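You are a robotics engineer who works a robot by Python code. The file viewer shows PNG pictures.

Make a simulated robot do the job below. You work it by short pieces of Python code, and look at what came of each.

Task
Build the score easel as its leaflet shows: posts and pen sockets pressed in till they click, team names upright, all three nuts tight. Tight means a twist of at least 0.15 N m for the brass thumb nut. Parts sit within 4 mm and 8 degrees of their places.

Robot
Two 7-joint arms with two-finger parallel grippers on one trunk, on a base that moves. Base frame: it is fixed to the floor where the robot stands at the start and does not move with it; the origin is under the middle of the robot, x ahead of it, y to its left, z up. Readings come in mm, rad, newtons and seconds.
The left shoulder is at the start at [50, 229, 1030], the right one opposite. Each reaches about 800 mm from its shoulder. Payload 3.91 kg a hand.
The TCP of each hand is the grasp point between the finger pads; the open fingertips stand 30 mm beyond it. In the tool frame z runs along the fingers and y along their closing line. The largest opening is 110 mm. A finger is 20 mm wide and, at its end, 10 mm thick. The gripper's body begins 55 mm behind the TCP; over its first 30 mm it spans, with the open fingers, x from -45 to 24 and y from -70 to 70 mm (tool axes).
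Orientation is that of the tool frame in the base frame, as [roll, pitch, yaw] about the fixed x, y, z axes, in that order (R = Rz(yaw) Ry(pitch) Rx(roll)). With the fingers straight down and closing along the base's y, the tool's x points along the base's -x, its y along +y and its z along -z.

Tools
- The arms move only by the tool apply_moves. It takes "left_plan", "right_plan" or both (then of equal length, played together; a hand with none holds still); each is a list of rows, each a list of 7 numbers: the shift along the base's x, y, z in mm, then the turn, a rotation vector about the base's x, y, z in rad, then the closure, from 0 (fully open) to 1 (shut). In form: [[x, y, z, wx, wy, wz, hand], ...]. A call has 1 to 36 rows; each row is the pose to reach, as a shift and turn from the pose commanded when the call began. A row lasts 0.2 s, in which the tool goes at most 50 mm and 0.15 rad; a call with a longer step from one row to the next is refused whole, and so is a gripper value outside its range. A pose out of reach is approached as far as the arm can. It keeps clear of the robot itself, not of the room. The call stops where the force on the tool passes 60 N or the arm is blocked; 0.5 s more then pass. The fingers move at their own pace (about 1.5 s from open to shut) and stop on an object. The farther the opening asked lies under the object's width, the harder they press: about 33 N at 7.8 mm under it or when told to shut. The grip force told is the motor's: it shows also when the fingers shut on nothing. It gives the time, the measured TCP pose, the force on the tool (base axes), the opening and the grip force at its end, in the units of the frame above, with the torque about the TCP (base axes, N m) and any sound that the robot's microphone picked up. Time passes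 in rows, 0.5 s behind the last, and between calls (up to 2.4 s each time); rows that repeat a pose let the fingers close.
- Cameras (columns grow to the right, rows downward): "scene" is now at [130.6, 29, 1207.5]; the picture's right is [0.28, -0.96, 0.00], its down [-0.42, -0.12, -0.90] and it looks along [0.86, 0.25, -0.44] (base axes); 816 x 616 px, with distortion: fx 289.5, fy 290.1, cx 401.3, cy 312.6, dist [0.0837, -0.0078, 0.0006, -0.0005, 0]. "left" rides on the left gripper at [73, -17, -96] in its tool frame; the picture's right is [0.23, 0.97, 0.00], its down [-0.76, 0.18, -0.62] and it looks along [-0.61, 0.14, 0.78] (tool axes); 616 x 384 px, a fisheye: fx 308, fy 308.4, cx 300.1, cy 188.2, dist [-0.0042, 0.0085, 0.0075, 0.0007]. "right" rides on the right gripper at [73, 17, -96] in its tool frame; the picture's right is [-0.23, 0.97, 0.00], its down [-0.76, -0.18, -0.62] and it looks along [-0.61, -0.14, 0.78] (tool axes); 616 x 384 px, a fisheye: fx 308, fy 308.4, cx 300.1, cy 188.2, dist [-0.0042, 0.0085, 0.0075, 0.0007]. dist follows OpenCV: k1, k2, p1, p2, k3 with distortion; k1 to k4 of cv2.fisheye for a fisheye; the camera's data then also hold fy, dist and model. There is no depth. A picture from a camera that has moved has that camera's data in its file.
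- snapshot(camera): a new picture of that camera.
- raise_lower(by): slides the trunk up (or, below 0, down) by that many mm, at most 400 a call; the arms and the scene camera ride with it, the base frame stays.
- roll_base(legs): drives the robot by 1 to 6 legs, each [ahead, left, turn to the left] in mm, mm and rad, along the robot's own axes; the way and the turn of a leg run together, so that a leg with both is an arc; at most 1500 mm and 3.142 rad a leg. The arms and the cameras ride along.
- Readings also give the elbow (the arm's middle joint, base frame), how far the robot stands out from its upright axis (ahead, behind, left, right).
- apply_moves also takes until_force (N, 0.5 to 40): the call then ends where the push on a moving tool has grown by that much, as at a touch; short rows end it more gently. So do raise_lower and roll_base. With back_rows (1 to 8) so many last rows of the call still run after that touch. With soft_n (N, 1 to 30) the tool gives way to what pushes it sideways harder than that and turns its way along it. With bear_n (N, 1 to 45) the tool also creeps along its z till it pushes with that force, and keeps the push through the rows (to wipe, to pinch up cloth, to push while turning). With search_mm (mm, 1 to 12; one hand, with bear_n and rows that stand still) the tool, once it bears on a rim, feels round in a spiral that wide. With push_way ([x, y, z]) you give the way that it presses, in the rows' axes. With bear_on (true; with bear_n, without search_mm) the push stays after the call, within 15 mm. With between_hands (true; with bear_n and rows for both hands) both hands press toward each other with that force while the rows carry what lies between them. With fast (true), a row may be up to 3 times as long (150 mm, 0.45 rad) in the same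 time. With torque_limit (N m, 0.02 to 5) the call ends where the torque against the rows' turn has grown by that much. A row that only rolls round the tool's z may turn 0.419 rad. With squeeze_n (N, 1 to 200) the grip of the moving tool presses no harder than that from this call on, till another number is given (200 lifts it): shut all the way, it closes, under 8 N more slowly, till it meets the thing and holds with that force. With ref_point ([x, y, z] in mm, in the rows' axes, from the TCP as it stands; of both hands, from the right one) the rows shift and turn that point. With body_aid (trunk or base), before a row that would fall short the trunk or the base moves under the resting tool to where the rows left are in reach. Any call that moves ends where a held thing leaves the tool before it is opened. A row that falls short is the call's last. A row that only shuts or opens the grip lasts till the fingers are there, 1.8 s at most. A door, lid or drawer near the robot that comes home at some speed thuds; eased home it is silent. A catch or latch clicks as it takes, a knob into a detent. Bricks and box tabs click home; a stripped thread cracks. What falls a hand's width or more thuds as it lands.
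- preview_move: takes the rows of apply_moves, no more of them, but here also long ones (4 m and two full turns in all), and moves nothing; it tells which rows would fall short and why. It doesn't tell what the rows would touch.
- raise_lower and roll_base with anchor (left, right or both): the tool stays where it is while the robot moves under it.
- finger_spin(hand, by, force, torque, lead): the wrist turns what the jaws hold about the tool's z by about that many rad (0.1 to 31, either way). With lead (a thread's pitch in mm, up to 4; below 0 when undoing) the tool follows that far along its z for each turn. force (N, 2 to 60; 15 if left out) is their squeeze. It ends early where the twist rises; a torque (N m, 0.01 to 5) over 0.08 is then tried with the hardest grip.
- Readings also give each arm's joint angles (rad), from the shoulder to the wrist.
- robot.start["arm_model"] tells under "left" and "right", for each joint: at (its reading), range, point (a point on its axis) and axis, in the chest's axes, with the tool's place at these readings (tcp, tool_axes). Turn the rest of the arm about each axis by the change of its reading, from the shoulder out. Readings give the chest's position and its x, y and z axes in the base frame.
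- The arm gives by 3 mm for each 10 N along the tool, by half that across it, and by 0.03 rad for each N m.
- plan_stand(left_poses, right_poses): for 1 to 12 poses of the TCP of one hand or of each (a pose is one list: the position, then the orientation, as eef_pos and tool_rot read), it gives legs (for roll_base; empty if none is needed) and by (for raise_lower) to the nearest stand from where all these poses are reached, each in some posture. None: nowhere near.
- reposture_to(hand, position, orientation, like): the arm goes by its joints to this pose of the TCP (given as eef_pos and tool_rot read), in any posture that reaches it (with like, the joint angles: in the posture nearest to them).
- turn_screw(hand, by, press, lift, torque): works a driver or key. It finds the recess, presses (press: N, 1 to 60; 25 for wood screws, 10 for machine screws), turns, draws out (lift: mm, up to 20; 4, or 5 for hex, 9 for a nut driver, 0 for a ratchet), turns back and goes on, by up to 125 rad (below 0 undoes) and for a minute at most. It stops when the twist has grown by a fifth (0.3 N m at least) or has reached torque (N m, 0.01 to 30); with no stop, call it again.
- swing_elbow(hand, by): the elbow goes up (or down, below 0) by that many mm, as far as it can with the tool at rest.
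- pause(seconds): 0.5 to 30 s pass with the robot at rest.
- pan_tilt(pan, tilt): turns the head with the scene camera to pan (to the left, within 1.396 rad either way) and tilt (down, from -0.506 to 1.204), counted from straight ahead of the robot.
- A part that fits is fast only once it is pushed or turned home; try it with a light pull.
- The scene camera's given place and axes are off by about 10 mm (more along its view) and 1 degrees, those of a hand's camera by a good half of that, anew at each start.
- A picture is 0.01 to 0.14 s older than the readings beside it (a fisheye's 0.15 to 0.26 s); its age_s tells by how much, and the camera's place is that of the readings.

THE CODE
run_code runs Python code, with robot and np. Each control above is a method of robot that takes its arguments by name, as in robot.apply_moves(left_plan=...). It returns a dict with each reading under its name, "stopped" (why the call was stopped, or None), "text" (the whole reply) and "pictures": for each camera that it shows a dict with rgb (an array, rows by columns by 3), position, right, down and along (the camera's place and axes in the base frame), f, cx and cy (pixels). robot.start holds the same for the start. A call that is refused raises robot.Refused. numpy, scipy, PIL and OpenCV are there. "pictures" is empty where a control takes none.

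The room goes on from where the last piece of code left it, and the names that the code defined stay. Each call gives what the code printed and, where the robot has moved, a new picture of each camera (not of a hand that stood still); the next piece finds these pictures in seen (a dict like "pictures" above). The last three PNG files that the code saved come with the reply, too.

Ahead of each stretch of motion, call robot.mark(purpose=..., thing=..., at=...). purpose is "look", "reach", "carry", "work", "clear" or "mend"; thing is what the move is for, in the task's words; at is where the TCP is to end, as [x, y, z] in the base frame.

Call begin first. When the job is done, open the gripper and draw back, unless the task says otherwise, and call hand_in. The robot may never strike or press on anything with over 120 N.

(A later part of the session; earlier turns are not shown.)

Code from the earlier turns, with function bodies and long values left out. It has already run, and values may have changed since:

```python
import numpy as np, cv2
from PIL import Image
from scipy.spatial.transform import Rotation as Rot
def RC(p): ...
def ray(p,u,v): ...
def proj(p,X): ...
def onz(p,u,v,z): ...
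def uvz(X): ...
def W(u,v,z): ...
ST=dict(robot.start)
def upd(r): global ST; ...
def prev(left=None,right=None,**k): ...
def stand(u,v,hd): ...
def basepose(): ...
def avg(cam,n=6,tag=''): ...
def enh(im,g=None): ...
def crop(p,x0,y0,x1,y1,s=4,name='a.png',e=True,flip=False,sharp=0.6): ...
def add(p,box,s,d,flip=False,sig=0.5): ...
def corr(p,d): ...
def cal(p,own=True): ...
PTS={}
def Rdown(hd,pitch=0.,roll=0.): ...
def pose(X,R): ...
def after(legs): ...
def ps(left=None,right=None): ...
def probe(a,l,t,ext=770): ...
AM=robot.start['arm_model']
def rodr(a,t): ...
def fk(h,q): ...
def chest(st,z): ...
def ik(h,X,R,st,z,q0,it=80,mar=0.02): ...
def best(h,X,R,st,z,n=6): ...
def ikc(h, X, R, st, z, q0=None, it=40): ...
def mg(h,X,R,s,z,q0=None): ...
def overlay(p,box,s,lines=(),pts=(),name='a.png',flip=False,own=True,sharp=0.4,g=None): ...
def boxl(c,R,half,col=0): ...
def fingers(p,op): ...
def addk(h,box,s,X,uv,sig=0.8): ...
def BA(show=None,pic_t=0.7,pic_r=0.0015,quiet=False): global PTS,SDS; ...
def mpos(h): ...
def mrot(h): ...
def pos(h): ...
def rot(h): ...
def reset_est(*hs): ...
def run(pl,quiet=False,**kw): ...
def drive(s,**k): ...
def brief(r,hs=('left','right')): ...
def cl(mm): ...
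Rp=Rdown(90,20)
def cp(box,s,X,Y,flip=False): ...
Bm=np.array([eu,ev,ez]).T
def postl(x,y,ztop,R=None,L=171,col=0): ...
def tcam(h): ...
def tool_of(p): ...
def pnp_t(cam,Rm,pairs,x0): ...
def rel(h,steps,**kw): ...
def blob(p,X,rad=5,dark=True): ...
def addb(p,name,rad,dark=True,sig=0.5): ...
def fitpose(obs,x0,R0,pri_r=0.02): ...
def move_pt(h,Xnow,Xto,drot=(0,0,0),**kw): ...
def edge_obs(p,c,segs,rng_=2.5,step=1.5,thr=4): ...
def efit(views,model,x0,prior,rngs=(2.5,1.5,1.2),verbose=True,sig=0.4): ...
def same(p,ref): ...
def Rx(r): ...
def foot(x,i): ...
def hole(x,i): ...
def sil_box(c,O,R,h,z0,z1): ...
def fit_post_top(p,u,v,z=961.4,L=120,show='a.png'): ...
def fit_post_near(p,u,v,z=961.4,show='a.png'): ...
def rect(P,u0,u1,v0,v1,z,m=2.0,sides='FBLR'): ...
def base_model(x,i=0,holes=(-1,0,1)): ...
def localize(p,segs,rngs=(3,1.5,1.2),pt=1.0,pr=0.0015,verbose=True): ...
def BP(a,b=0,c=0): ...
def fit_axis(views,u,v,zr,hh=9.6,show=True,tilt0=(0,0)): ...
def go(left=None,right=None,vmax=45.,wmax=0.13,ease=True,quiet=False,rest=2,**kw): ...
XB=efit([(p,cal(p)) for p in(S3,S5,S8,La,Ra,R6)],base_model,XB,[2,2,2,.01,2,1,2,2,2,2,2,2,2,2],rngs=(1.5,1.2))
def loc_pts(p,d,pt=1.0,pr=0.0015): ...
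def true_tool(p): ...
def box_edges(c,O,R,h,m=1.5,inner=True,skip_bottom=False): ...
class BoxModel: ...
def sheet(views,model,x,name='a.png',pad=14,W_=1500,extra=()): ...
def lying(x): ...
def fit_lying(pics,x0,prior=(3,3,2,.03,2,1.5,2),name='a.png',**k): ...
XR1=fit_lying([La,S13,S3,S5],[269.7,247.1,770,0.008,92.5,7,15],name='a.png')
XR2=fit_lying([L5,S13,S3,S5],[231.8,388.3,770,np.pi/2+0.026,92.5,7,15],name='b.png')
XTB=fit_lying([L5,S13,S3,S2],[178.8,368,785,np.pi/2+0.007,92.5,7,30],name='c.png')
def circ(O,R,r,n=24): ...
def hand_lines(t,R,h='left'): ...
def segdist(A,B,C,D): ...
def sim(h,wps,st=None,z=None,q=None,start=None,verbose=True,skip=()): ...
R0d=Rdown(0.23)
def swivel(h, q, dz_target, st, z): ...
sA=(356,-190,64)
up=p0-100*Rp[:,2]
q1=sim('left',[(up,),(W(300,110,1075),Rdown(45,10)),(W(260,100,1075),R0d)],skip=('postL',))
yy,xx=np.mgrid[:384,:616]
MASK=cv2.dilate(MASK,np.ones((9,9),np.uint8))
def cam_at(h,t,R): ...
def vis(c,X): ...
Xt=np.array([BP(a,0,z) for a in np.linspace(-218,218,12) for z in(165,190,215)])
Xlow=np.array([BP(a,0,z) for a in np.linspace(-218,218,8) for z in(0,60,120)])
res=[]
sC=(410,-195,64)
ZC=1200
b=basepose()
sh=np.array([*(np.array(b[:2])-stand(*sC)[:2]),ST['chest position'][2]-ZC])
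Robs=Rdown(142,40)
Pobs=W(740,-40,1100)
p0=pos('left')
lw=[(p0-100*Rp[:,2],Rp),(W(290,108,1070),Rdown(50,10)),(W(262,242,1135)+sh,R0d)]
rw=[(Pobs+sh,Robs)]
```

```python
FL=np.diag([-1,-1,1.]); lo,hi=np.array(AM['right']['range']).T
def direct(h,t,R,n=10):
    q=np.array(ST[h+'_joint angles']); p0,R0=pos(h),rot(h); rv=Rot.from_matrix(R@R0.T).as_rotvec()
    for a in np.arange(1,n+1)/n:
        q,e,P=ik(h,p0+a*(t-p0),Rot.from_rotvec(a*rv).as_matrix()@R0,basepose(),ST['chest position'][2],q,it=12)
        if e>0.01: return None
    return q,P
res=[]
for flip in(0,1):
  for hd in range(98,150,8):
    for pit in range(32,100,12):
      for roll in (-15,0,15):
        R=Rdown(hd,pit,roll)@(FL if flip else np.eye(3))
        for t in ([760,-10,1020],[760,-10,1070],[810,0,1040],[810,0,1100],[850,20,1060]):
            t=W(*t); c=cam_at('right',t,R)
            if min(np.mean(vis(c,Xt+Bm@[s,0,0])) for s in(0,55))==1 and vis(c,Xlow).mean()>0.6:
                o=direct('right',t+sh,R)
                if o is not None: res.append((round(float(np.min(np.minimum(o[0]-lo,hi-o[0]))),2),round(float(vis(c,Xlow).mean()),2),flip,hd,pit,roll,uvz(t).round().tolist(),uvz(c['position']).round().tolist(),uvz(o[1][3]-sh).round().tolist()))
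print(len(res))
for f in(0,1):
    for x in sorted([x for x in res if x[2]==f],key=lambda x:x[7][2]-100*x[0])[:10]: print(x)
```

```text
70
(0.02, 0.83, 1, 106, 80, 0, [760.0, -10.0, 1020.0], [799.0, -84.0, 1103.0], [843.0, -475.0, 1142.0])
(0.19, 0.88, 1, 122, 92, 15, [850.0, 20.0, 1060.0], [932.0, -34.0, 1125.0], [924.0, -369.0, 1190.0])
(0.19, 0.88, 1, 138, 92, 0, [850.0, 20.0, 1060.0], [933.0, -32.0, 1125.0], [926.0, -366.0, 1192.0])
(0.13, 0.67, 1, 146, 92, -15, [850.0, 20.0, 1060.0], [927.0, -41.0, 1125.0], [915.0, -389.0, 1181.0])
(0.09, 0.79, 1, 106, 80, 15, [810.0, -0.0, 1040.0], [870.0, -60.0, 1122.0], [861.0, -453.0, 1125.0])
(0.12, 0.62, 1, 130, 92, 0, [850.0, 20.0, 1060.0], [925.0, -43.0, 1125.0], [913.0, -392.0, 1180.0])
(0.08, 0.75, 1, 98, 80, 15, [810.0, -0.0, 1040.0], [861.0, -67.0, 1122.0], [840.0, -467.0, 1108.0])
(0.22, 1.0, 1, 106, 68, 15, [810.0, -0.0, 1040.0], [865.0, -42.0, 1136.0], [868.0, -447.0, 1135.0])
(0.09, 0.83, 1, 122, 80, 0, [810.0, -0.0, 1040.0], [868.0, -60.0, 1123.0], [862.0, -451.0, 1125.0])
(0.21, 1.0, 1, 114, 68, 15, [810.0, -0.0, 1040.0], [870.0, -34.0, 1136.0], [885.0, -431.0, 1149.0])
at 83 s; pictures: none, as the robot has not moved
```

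```python
Robs=Rdown(114,66,12)@FL; Pobs=W(815,0,1042)
c=cam_at('right',Pobs,Robs); print(vis(c,Xt).mean(),vis(c,Xt+Bm@[55,0,0]).mean(),vis(c,Xlow).mean())
rw=[(Pobs+sh,Robs)]; t=prev(left=lw,right=rw)['text']; sim('right',rw)
if 'every row' in t:
    robot.mark(purpose="clear", thing="orange post", at=list(lw[0][0]))
    r=rel('left',[((0,0,0),None,cl(52))],quiet=True)
    robot.mark(purpose="reach", thing="black rail", at=list(W(289,242,788)))
    lw=[(pos('left')-100*Rp[:,2],Rp),(W(290,108,1070),Rdown(50,10),cl(38)),(W(262,242,1135)+sh,R0d)]
    r=go(left=lw,right=rw,rest=0)
    r=upd(robot.raise_lower(by=ZC-ST['chest position'][2])); reset_est()
    r=drive(sC); brief(r)
```

```text
1.0 1.0 1.0
every row is in reach
  at [ 757. -139.  977.] q [ 2.14  1.89 -2.33  2.19 -0.78  0.77 -1.13] elbow [ 822. -575. 1079.] err 0.000
  margin (np.float64(0.02), 6) maxerr 0.000 {}
t 88.0 stopped: None
  left uvz [ 206.22  104.74 1070.9 ] z [-0.003, 0.001, -1.0] y [0.001, 1.0, 0.001] Fuvz [ 0.08 -0.7   0.2 ] T [-0.02 -0.01  0.  ] open 37.6 gf 0.0 
    q [1.888, 1.358, -1.445, 2.166, 1.883, -1.89, -0.258] elbow [ -65.   10. 1160.] chest 1132.7
  right uvz [ 756.31 -140.02  976.  ] z [-0.551, 0.733, -0.399] y [0.818, 0.57, -0.081] Fuvz [-0.86 -0.65  0.  ] T [-0.01 -0.01 -0.02] open 110.0 gf 0.0 
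    q [1.936, 1.843, -2.164, 2.208, -0.698, 0.716, -1.201] elbow [ 829. -573. 1097.] chest 1132.7
  >> left joints allow a turn about the tool's z of: [2.618, -3.142]
  >> right joints allow a turn about the tool's z of: [4.538, -2.094]
t 95.1 stopped: stopped in leg 1: the robot was blocked (the scanner: something stands in the base's way); the commanded pose is now the measured one
  >> stops so far: 1
  >> stopped in leg 1: the robot was blocked (the scanner: something stands in the base's way); the commanded pose is now the measured one
base (831.8, -468.2, 0.855) uv [ 398.02 -222.78] hd 63.98789148368538 chest [835.0, -468.8, 1202.1] out [423.0, 295.0, 591.0, 596.0]
t 95.1 stopped: stopped in leg 1: the robot was blocked (the scanner: something stands in the base's way); the commanded pose is now the measured one
  left uvz [ 254.43  216.12 1137.5 ] z [-0.001, 0.001, -1.0] y [0.007, 1.0, 0.001] Fuvz [-0.55 -0.66 -0.1 ] T [ 0.01 -0.04  0.02] open 37.6 gf 0.1 
    q [1.888, 1.36, -1.454, 2.169, 1.876, -1.883, -0.257] elbow [ -14.  130. 1232.] chest 1202.1
  right uvz [ 805.36  -30.6  1044.5 ] z [-0.549, 0.735, -0.397] y [0.819, 0.567, -0.082] Fuvz [-0.14 -0.24  0.3 ] T [-0.01 -0.    0.01] open 110.0 gf 0.1 
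    q [1.962, 1.845, -2.197, 2.204, -0.705, 0.716, -1.203] elbow [ 874. -464. 1166.] chest 1202.1
  >> stops so far: 1
  >> stopped in leg 1: the robot was blocked (the scanner: something stands in the base's way); the commanded pose is now the measured one
at 95 s; pictures: scene, right, left
```

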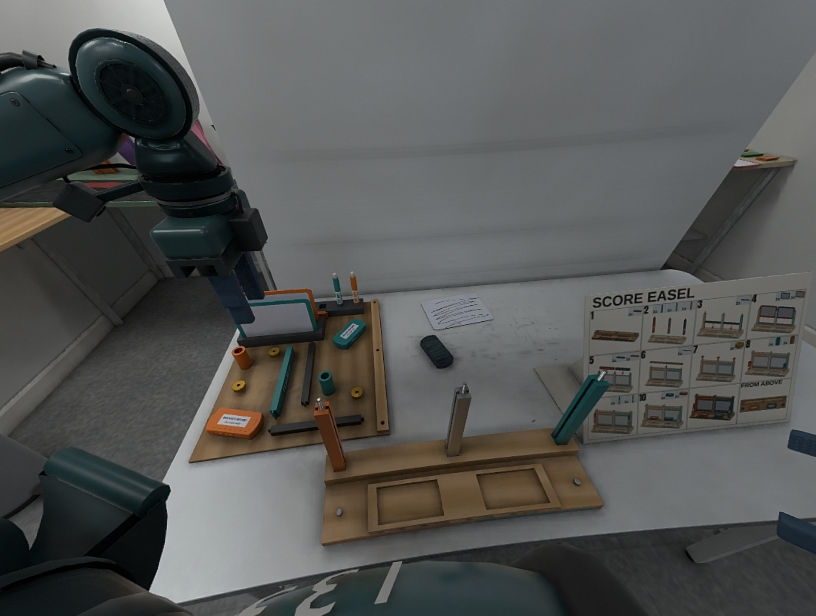

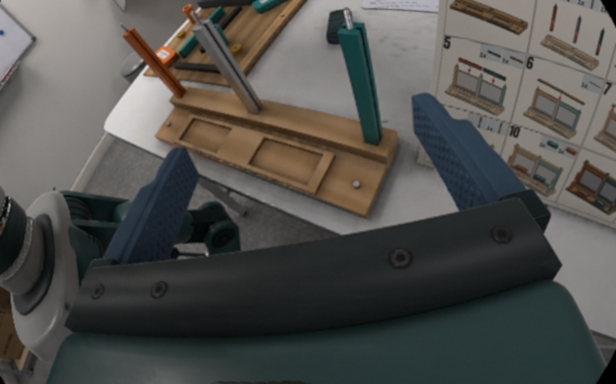

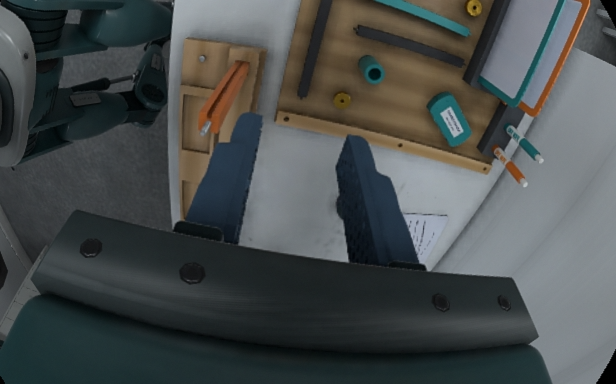

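```python
print(r['text'])
R12=avg('right',6,'R12'); L19=avg('left',6,'L19'); S15=avg('scene',6,'S15')
Image.fromarray(cv2.resize(enh(R12['rgb'][60:384,0:330],0.5),None,fx=4,fy=4,interpolation=cv2.INTER_CUBIC)).save('a.png')
Image.fromarray(cv2.resize(enh(L19['rgb'][0:260,0:300],0.5),None,fx=4,fy=4,interpolation=cv2.INTER_CUBIC)).save('b.png')
```

```text
t: 95.1
left_eef_pos: [806.7, -7.1, 1137.5]
left_tool_rot: [3.141, -0.001, 2.873]
left_ft_force: [-0.7, -0.5, -0.1]
left_torque: [0.0, -0.04, 0.02]
left_opening: 37.6
left_gripper_force: 0.1
left_joint angles: [1.888, 1.36, -1.454, 2.169, 1.876, -1.883, -0.257]
left_elbow: [525.3, -20.7, 1231.5]
right_eef_pos: [1275.0, -388.0, 1044.5]
right_tool_rot: [-2.938, -1.153, 1.728]
right_ft_force: [-0.2, -0.2, 0.3]
right_torque: [-0.01, 0.0, 0.01]
right_opening: 110.0
right_gripper_force: 0.1
right_joint angles: [1.962, 1.845, -2.197, 2.204, -0.705, 0.716, -1.203]
right_elbow: [1229.5, -824.2, 1166.5]
trunk travel left (down, up): [-422.0, 81.0]
robot x, y, heading: [831.8, -468.2, 0.855]
stands out: [423.0, 295.0, 591.0, 596.0]
chest position: [835.0, -468.8, 1202.1]
chest axes: [[0.6587, 0.7524, 0.0], [-0.7524, 0.6587, 0.0], [0.0, 0.0, 1.0]]
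head pan, tilt: [0.351, 0.702]
stops so far: 1
stopped in leg 1: the robot was blocked (the scanner: something stands in the base's way); the commanded pose is now the measured one
at 95 s; pictures: a.png, b.png
```

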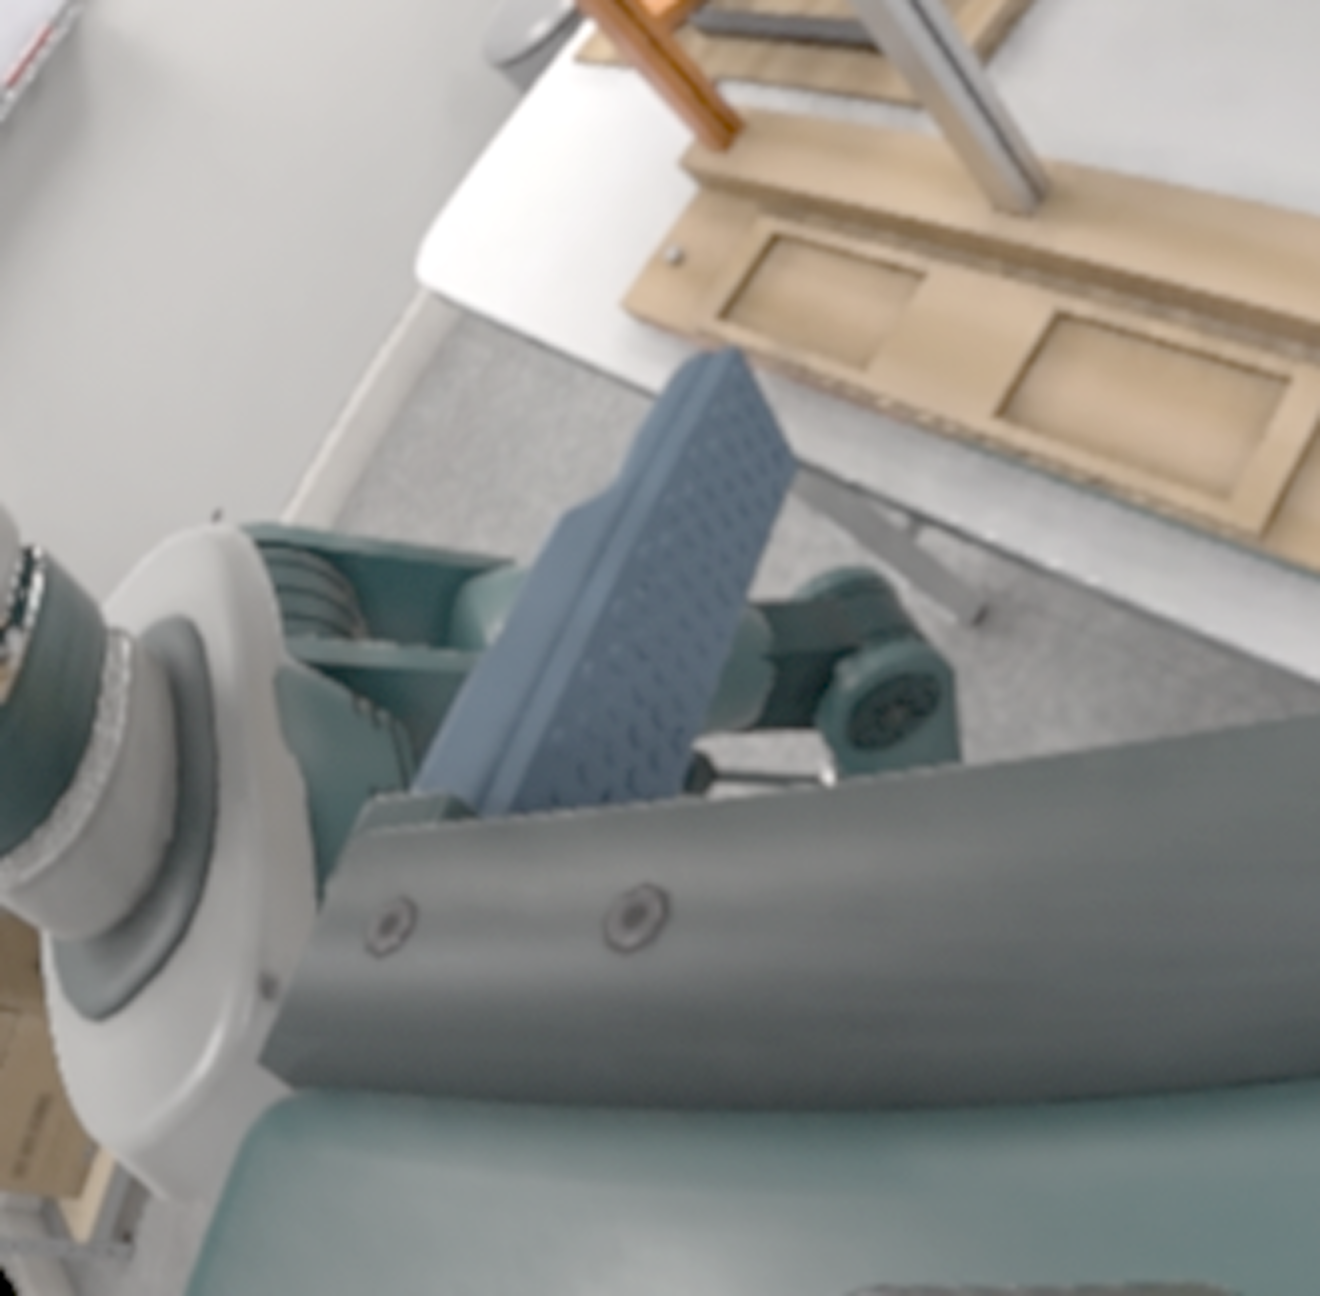

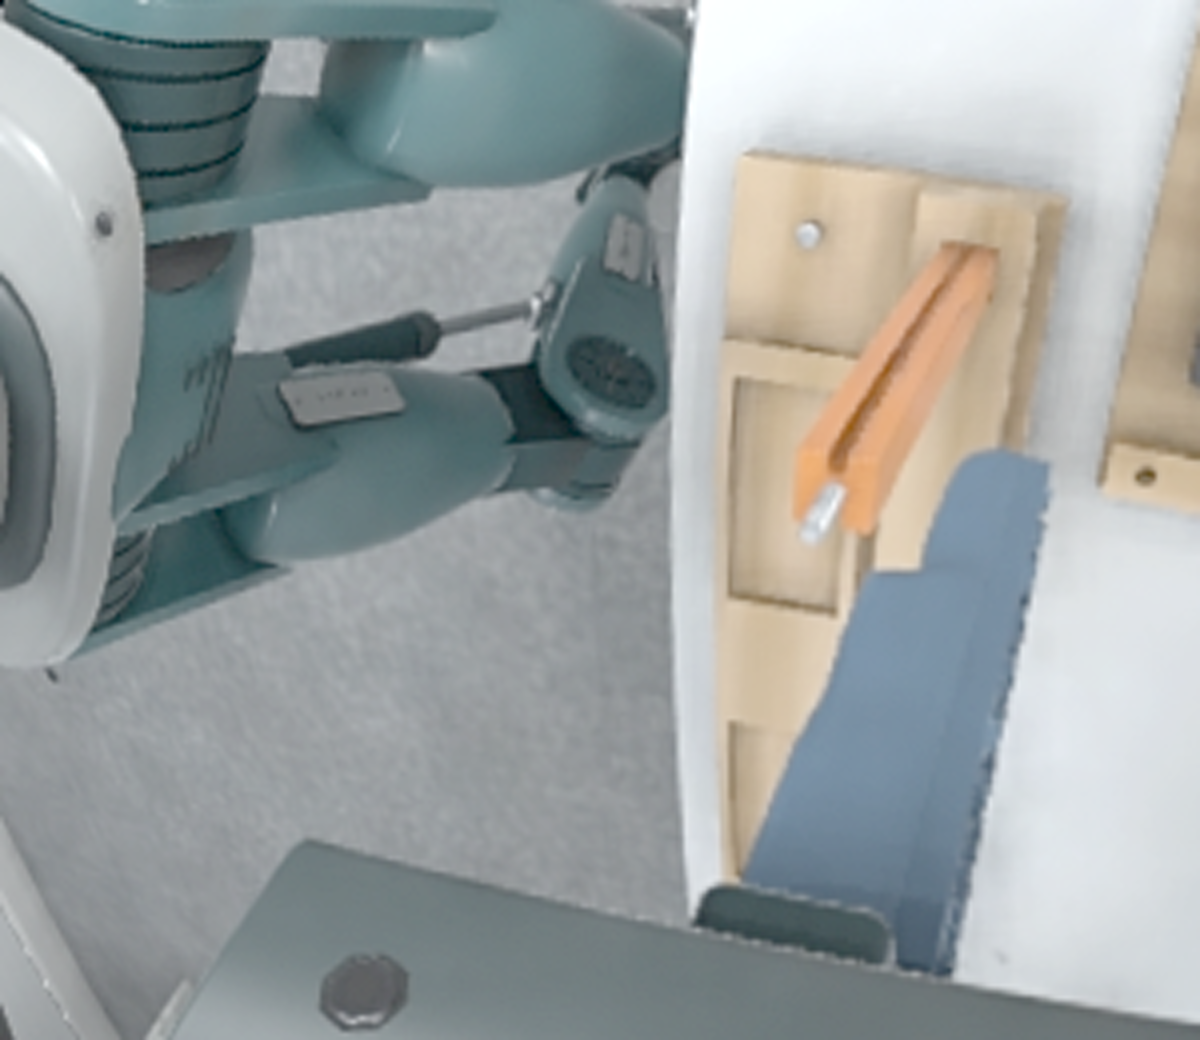

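```python
b=basepose(); c0,Rc=chest(b,0)
def rray(p,uv,mirror=False):
    c=cal(p); o=Rc.T@(c['position']-c0); d=Rc.T@ray(c,*uv)
    if mirror: o=o*[1,-1,1]; d=d*[1,-1,1]
    return o,d
def meet(*rs):
    A=sum(np.eye(3)-np.outer(d,d) for o,d in rs); bb=sum((np.eye(3)-np.outer(d,d))@o for o,d in rs); X=np.linalg.solve(A,bb)
    return X,[np.linalg.norm(np.cross(X-o,d)).round(1) for o,d in rs],uvz(Rc@X+c0)
print('hip nub',meet(rray(R12,cp((0,60),4,217,514)),rray(L19,cp((0,0),4,52,675),True)))
print('screw',meet(rray(R12,cp((0,60),4,270,985),True),rray(L19,cp((0,0),4,105,224))))
print('thigh plate end',meet(rray(R12,cp((0,60),4,515,560)),rray(L19,cp((0,0),4,290,566),True)))
print('knee',meet(rray(R12,cp((0,60),4,893,713)),rray(L19,cp((0,0),4,612,372),True)))
print('edge',[uvz(onz(cal(L19),*cp((0,0),4,*q),751)) for q in((672,400),(690,60),(686,860))])
for a,l,t in [(0,0,0),(75,0,0),(75,75,0),(0,75,0),(75,0,0.524),(75,75,0.524)]: probe(a,l,t,ext=700)
```

```text
hip nub (array([ 19.71, 117.6 , 903.89]), [np.float64(0.4), np.float64(0.4)], array([ 300.98, -153.49,  903.89]))
screw (array([ 24.3 , 122.17, 908.1 ]), [np.float64(0.1), np.float64(0.1)], array([ 298.88, -147.35,  908.1 ]))
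thigh plate end (array([ 43.31, 182.92, 701.27]), [np.float64(1.5), np.float64(1.5)], array([ 252.63, -103.63,  701.27]))
knee (array([138.75,  80.41, 481.25]), [np.float64(1.2), np.float64(1.2)], array([386.6 , -62.82, 481.25]))
edge [array([416.69,  15.75, 751.  ]), array([266.56,  14.29, 751.  ]), array([698.82,  16.84, 751.  ])]
want [ 398.02 -222.78] 64 got (array([ 398.02, -222.78]), np.float64(63.98789148368538)) -200.0
want [ 430.91 -155.37] 64 got (array([ 430.91, -155.37]), np.float64(78.99938571611295)) -200.0
want [ 363.51 -122.48] 64 got None None
want [ 330.62 -189.88] 64 got (array([ 330.62, -189.88]), np.float64(63.98789148368538)) -200.0
want [ 430.91 -155.37] 94 got (array([ 363.51, -122.48]), np.float64(94.01087994854052)) -100.0
want [ 363.51 -122.48] 94 got (array([ 363.51, -122.48]), np.float64(94.01087994854052)) -200.0
at 95 s; pictures: scene
```

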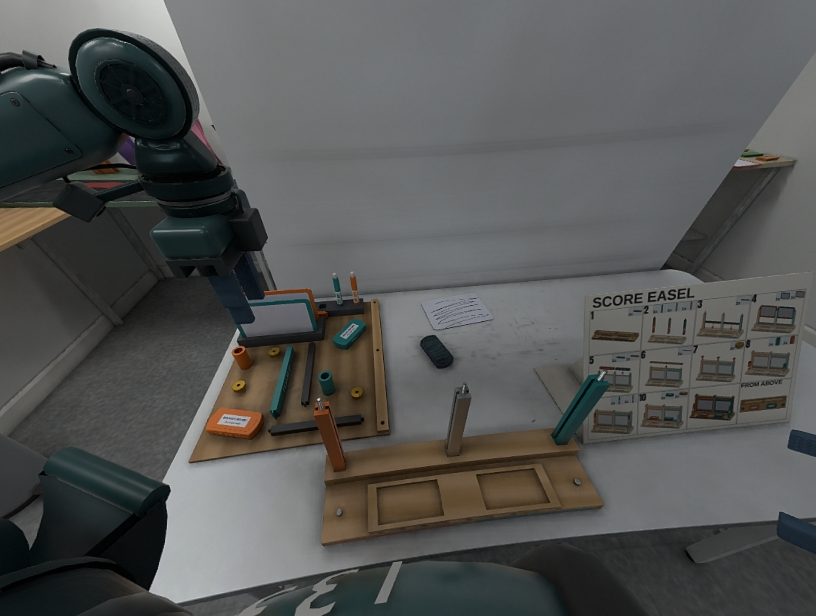

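```python
for p in(S15,R12): localize(p,base_model(XB,holes=()))
localize(L19,[s for s in base_model(XB,holes=())][2:6]+BoxModel([(L19,cal(L19))],XR1,lying)(XR1,0)+BoxModel([(L19,cal(L19))],XR2,lying)(XR2,0)+BoxModel([(L19,cal(L19))],XTB,lying)(XTB,0))
POST={}
def postpose(k):
    def f(x):
        R=Rx([x[0],x[1],XB[3]]); O=BP(k*XB[4],0,0); Lh=(x[2]-XB[2])/2
        return O+R[:,2]*Lh+Bm@[x[4],x[5],0],R,[x[3],x[3],Lh]
    return f
for k,pics in((-1,[S15,R12,L19]),(0,[S15,R12]),(1,[S15,R12])):
    V=[(p,cal(p)) for p in pics]; x0=[0,0,974.5,9.8,0,0]; M=BoxModel(V,x0,postpose(k),inner=False,skip_bottom=True)
    x=efit(V,M,x0,[.01,.01,2,.5,.4,.4]); O,R,h=postpose(k)(x); POST[k]=O+R[:,2]*h[2]; print(k,'top',uvz(POST[k]),'nominal',uvz(BP(k*XB[4])))
    sheet(V,M,x,'abc'[k+1]+'.png')
path=[(W(289,242,900),R0d),(W(289,242,788),),(W(280,250,1060),),(W(658,200,1060),),(W(658,144,1050),),(W(658,144,822),),(W(658,144,1060),),(W(450,144,1060),),(W(450,144,822),)]
for dz in(0,50,80): print(dz); sim('left',path,q=swivel('left',ST['left_joint angles'],dz,basepose(),1202),verbose=False)
```

```text
loc S15 558 med 0.11 [ 0.02  0.07 -0.11] [-0.06  0.01  0.1 ]
loc R12 473 med 0.10 [ 0.58  3.18 -1.04] [0.   0.01 0.14]
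loc L19 700 med 0.19 [ 2.4  -0.07  0.41] [-0.   -0.33 -0.01]
efit n [88, 112, 104] med|e| 0.17 x [0.002, 0.006, 973.93, 9.604, -1.252, 1.039] sd [0.001, 0.002, 0.268, 0.047, 0.287, 0.187]
-1 top [325.85 143.45 973.93] nominal [326.03 142.72 789.4 ]
efit n [87, 144] med|e| 0.16 x [-0.001, 0.001, 974.278, 9.853, 0.122, 0.074] sd [0.001, 0.002, 0.248, 0.042, 0.189, 0.162]
0 top [534.18 143.78 974.28] nominal [533.84 143.51 789.4 ]
efit n [106, 164] med|e| 0.11 x [0.0, 0.001, 973.755, 9.698, 0.232, 0.36] sd [0.001, 0.001, 0.191, 0.026, 0.104, 0.134]
1 top [742.11 144.61 973.75] nominal [741.65 144.31 789.4 ]
0
  margin (np.float64(0.19), 6) maxerr 0.000 {'fore': (8, 'postM', [658.0, 144.0, 822.0]), 'wrist': (27, 'postM', [450.0, 144.0, 822.0]), 'body': (17, 'postL', [289.0, 242.0, 788.0]), 'cam': (14, 'postL', [450.0, 144.0, 870.0])}
50
  margin (np.float64(0.03), 3) maxerr 0.000 {'fore': (29, 'postM', [450.0, 144.0, 822.0]), 'wrist': (27, 'postM', [450.0, 144.0, 822.0]), 'body': (17, 'postL', [289.0, 242.0, 788.0]), 'cam': (14, 'postL', [450.0, 144.0, 870.0])}
80
  margin (np.float64(0.02), 3) maxerr 0.000 {'fore': (29, 'postM', [450.0, 144.0, 822.0]), 'wrist': (27, 'postM', [450.0, 144.0, 822.0]), 'body': (17, 'postL', [289.0, 242.0, 788.0]), 'cam': (14, 'postL', [450.0, 144.0, 870.0])}
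at 95 s; pictures: a.png, b.png, c.png
```

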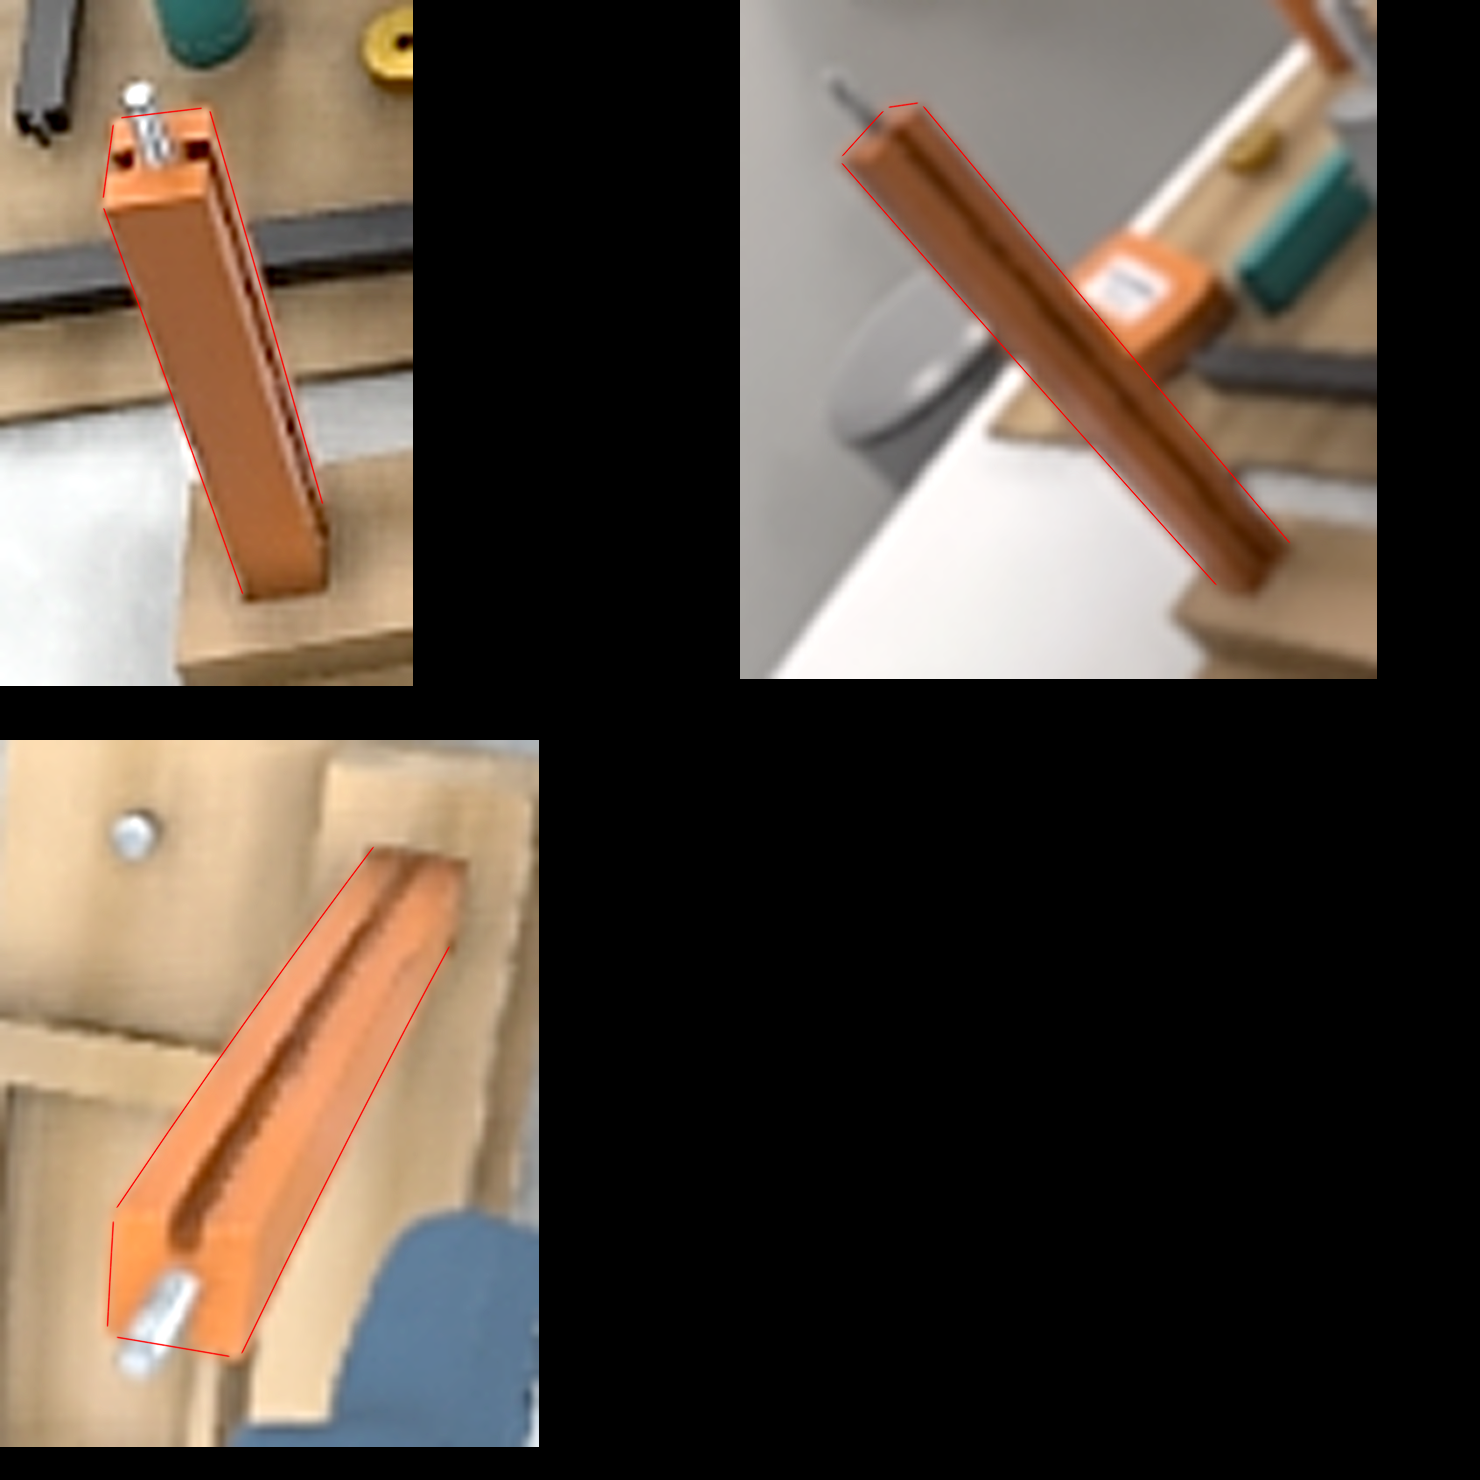

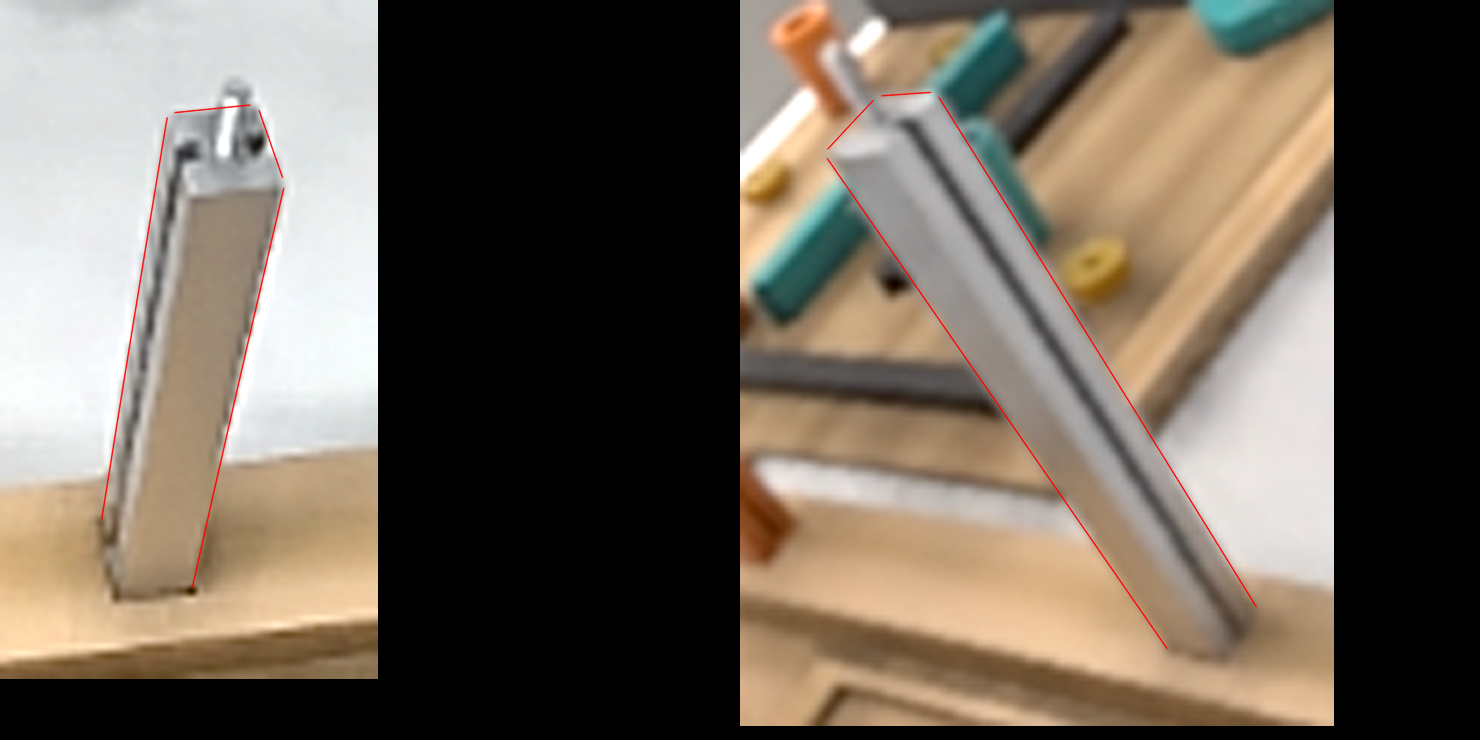

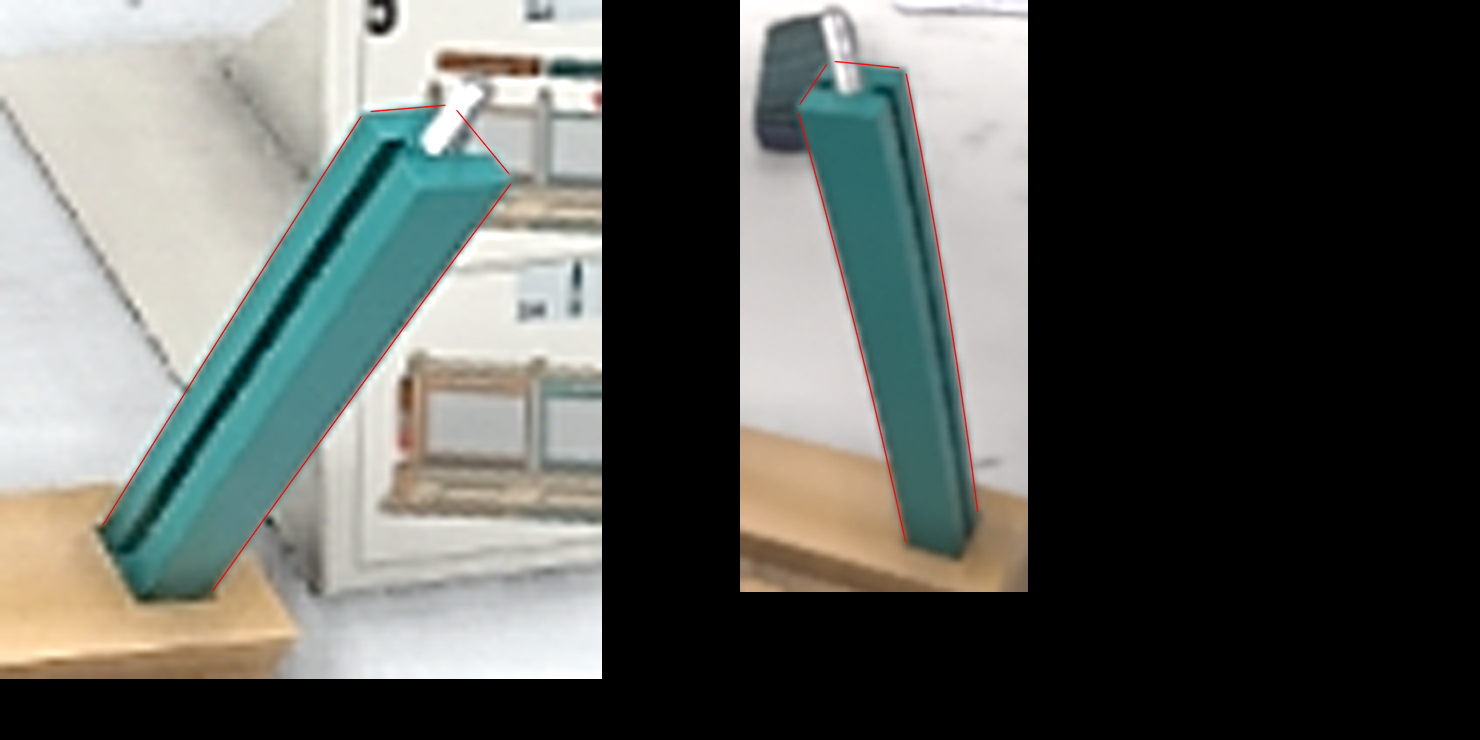

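```python
R1d=Rdown(np.degrees(XR1[3]))
G=W(XR1[0]+20,XR1[1],789)
robot.mark(purpose="reach", thing="black rail", at=list(G))
r=go(left=[(W(275,245,1020),R1d),(G+[0,0,28],)])
L20=avg('left',4,'L20')
def rail_in_hand_view(p,X0,xr=(-45,55),show='a.png',top_only=True,rngs=(8,3,1.5),prior=(3,2,.02)):
    """fit the two long top edges of a lying bar near the hand; returns (lateral, ztop, yaw) in world"""
    c=cal(p); t,R=tool_of(p); e=Rx([0,0,X0[3]])[:,0]; s0=(t-W(X0[0],X0[1],X0[2]))@e; sg=np.sign(R[:,0]@e)
    def m(x,i):
        Rr=Rx([0,0,X0[3]+x[2]]); O=W(X0[0],X0[1],X0[2]+x[1])+e*s0+Rr[:,1]*x[0]
        return [(O+Rr@[sg*xr[0],s*X0[5],0],O+Rr@[sg*xr[1],s*X0[5],0]) for s in(-1,1)]
    x=efit([(p,c)],m,[0,0,0],prior,rngs=rngs)
    if show: overlay(p,(180,0,440,260),3,[list(s) for s in m(x,0)],name=show,g=0.6)
    Rr=Rx([0,0,X0[3]+x[2]]); O=W(X0[0],X0[1],X0[2]+x[1])+e*s0+Rr[:,1]*x[0]
    print('bar rel tcp',Bm.T@(O-t),'yaw err',np.arcsin(np.cross(R[:,0]*sg,Rr[:,0])[2])); return Bm.T@(O-t),np.arcsin(np.cross(R[:,0]*sg,Rr[:,0])[2])
d,dy=rail_in_hand_view(L20,XR1)
```

```text
t 97.6 stopped: None
  left uvz [288.6  241.63 815.9 ] z [-0.003, -0.003, -1.0] y [-0.005, 1.0, -0.003] Fuvz [ 0.   0.  -0.1] T [ 0.02  0.01 -0.01] open 37.6 gf 0.0 
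    q [1.272, 1.131, -1.874, 1.936, 1.216, -1.096, -0.199] elbow [  37.  170. 1153.] chest 1200.8
  >> left joints allow a turn about the tool's z of: [2.793, -3.142]
  >> stops so far: 1
efit n [48] med|e| 0.19 x [1.715, 0.122, -0.031] sd [0.419, 2.004, 0.001]
bar rel tcp [  0.05   2.43 -46.3 ] yaw err -0.032289130754492974
at 98 s; pictures: scene, left, a.png
```

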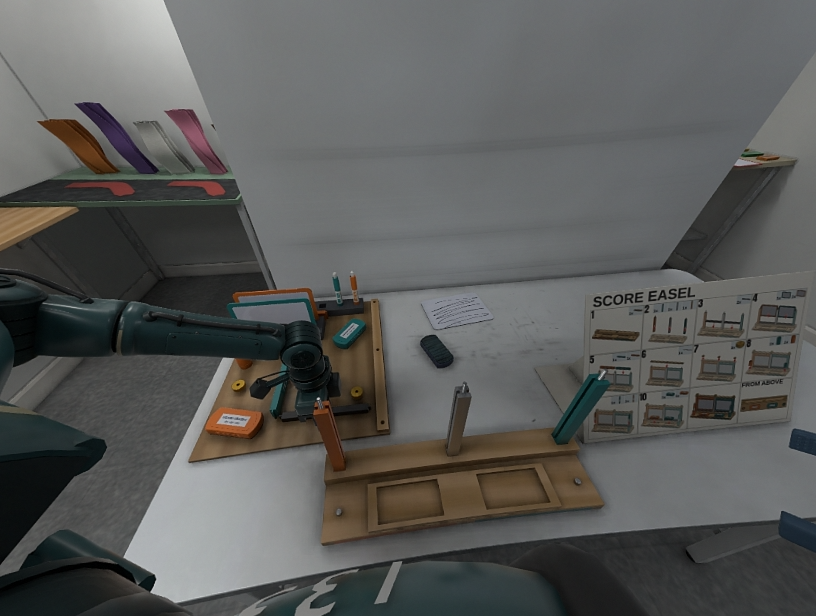

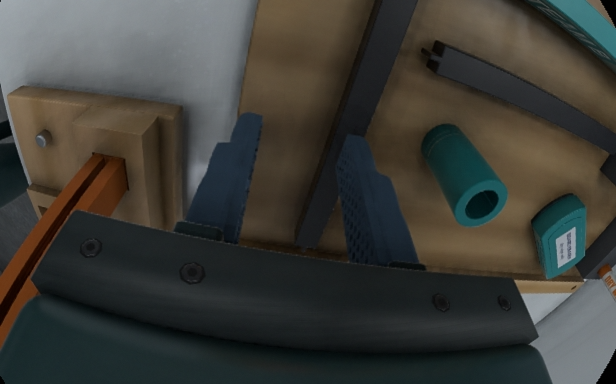

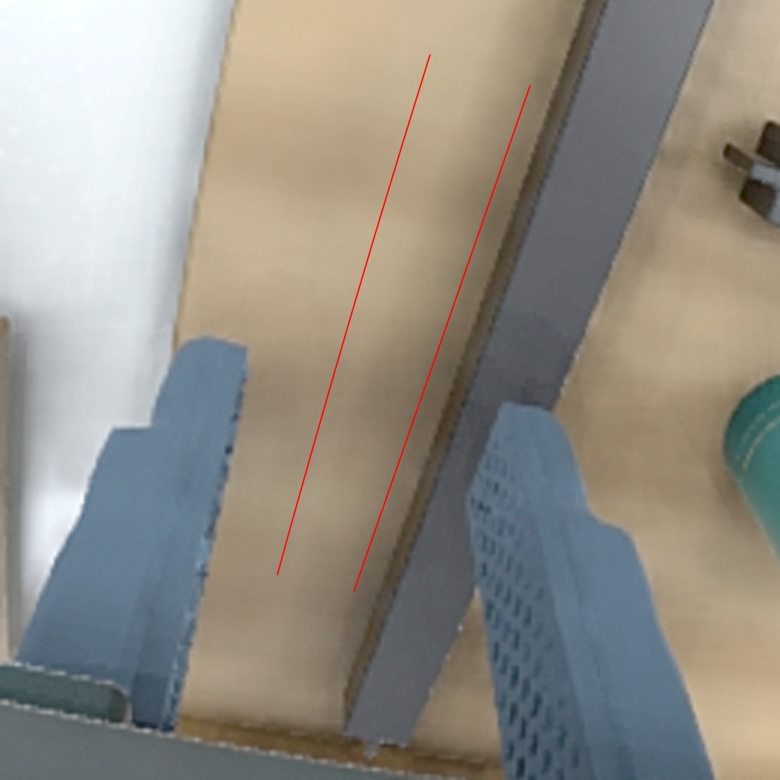

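```python
S16=avg('scene',4,'S16')
def known_lines():
    out=[(list(s),1) for s in base_model(XB)]
    for X in(XR1,XR2,XTB): out+=boxl(*lying(X))
    return out
overlay(L20,(0,0,616,300),2,known_lines(),pts=[PTS['tSock'],PTS['pegL']],name='a.png',g=0.6)
t,R=tool_of(L20)
a=overlay(S16,(230,330,400,480),4,known_lines()+[(l[0],2) for l in fingers(L20,37.6)],name=None,g=0.6); b=overlay(S15,(230,330,400,480),4,known_lines(),name=None,g=0.6)
Image.fromarray(np.hstack([a,b])).save('b.png')
overlay(L19,(160,0,540,200),3,known_lines(),name='c.png',g=0.6)
```

```text
at 98 s; pictures: a.png, b.png, c.png
```

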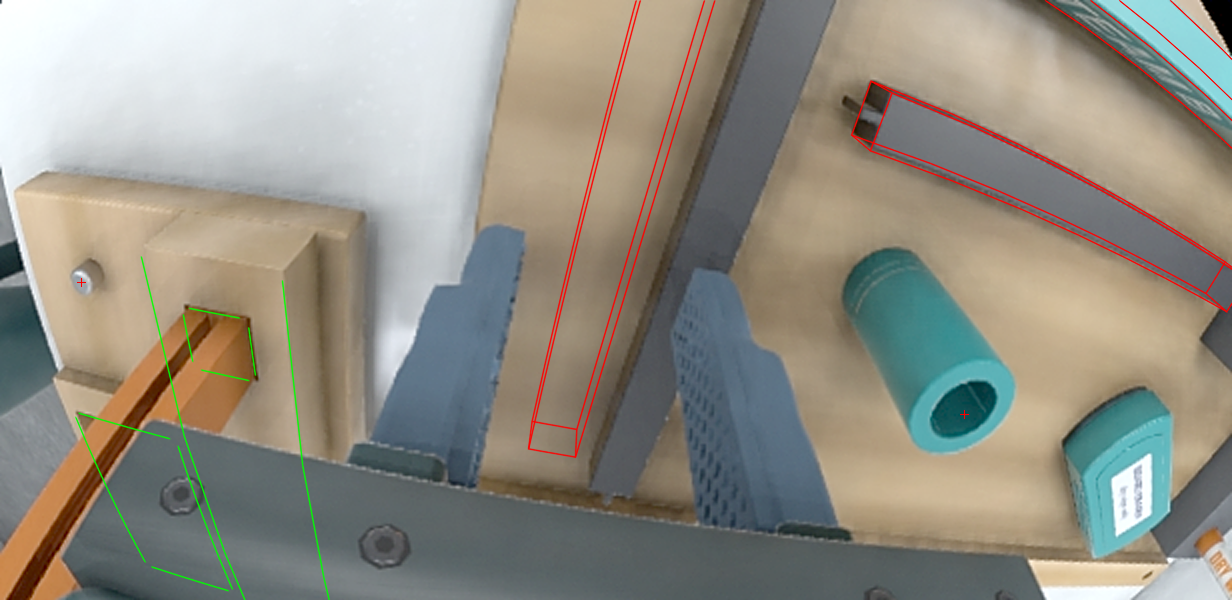

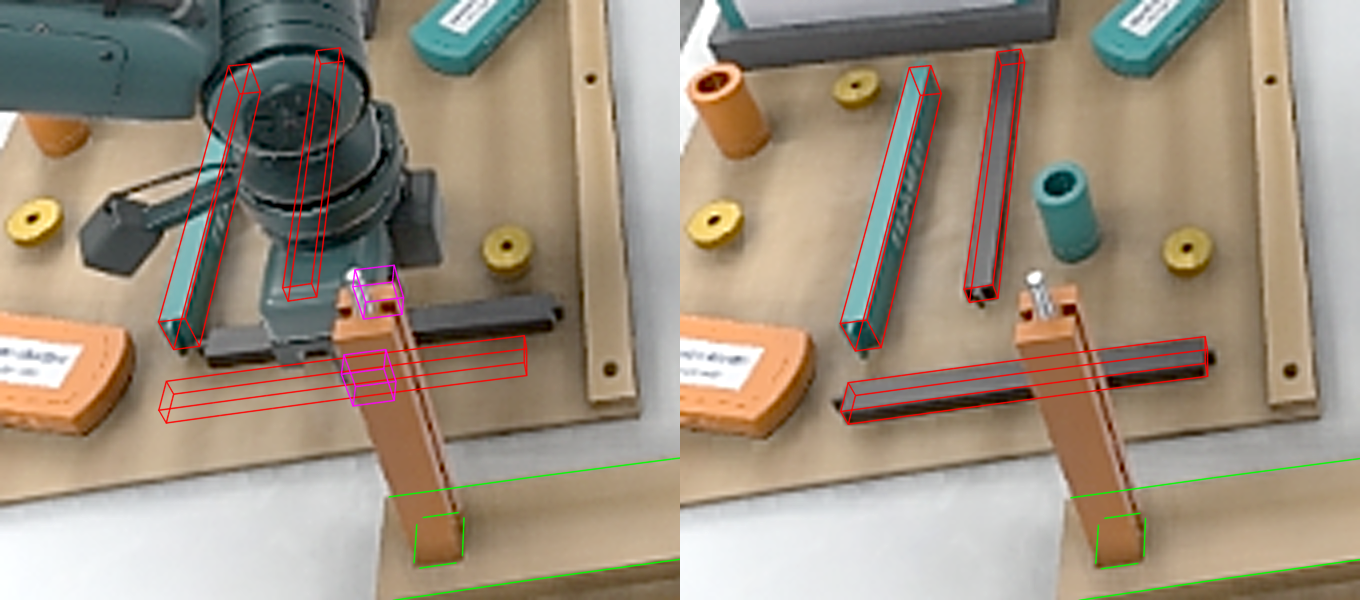

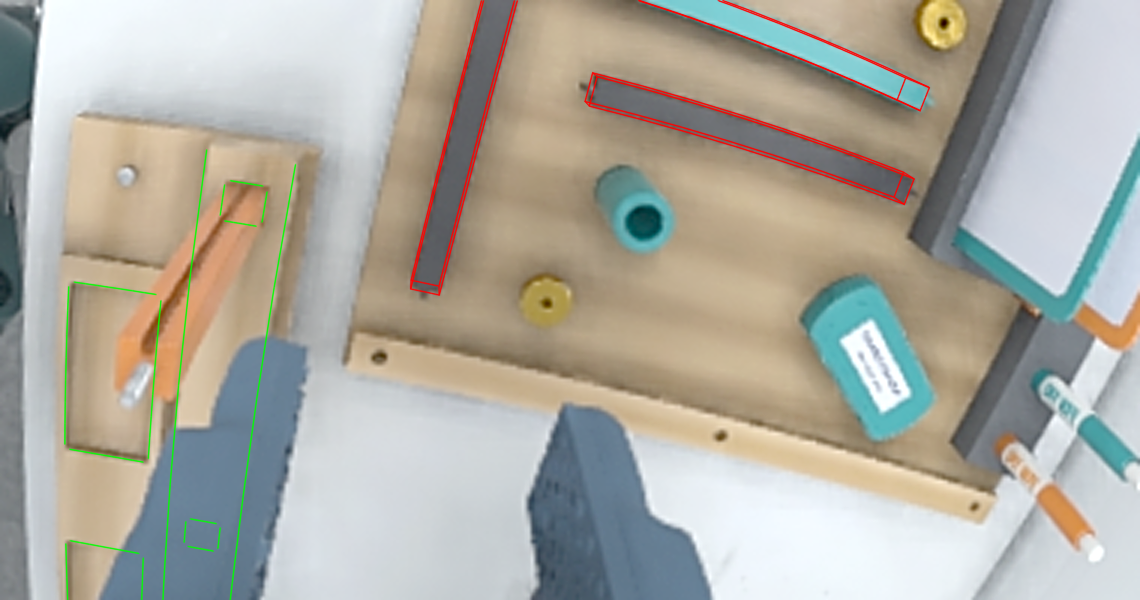

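```python
localize(S16,base_model(XB,holes=()))
c=cal(S16); A_=uvz(onz(c,*cp((230,330),4,208,340),769.3)); B_=uvz(onz(c,*cp((230,330),4,552,303),769.3)); print(A_,B_)
x0=[*(A_+B_)[:2]/2,769.2,np.arctan2(*(B_-A_)[1::-1]),92.45,7.75,13.2]
localize(L20,base_model(XB)[:4]+BoxModel([(L20,cal(L20))],XR2,lying)(XR2,0))
XR1=fit_lying([S16,L20],x0,prior=(3,3,.3,.03,.1,.1,.2))
```

```text
loc S16 558 med 0.11 [ 0.01  0.1  -0.1 ] [-0.05  0.01  0.09]
[193.26 269.64 769.3 ] [377.09 266.6  769.3 ]
loc L20 440 med 0.18 [0.05 8.86 4.76] [ 3.49  0.01 -0.2 ]
efit n [155, 485] med|e| 0.18 x [283.251, 265.808, 771.711, -0.028, 92.414, 7.288, 15.827] sd [0.322, 0.081, 0.291, 0.0, 0.117, 0.025, 0.129]
at 98 s; pictures: a.png
```

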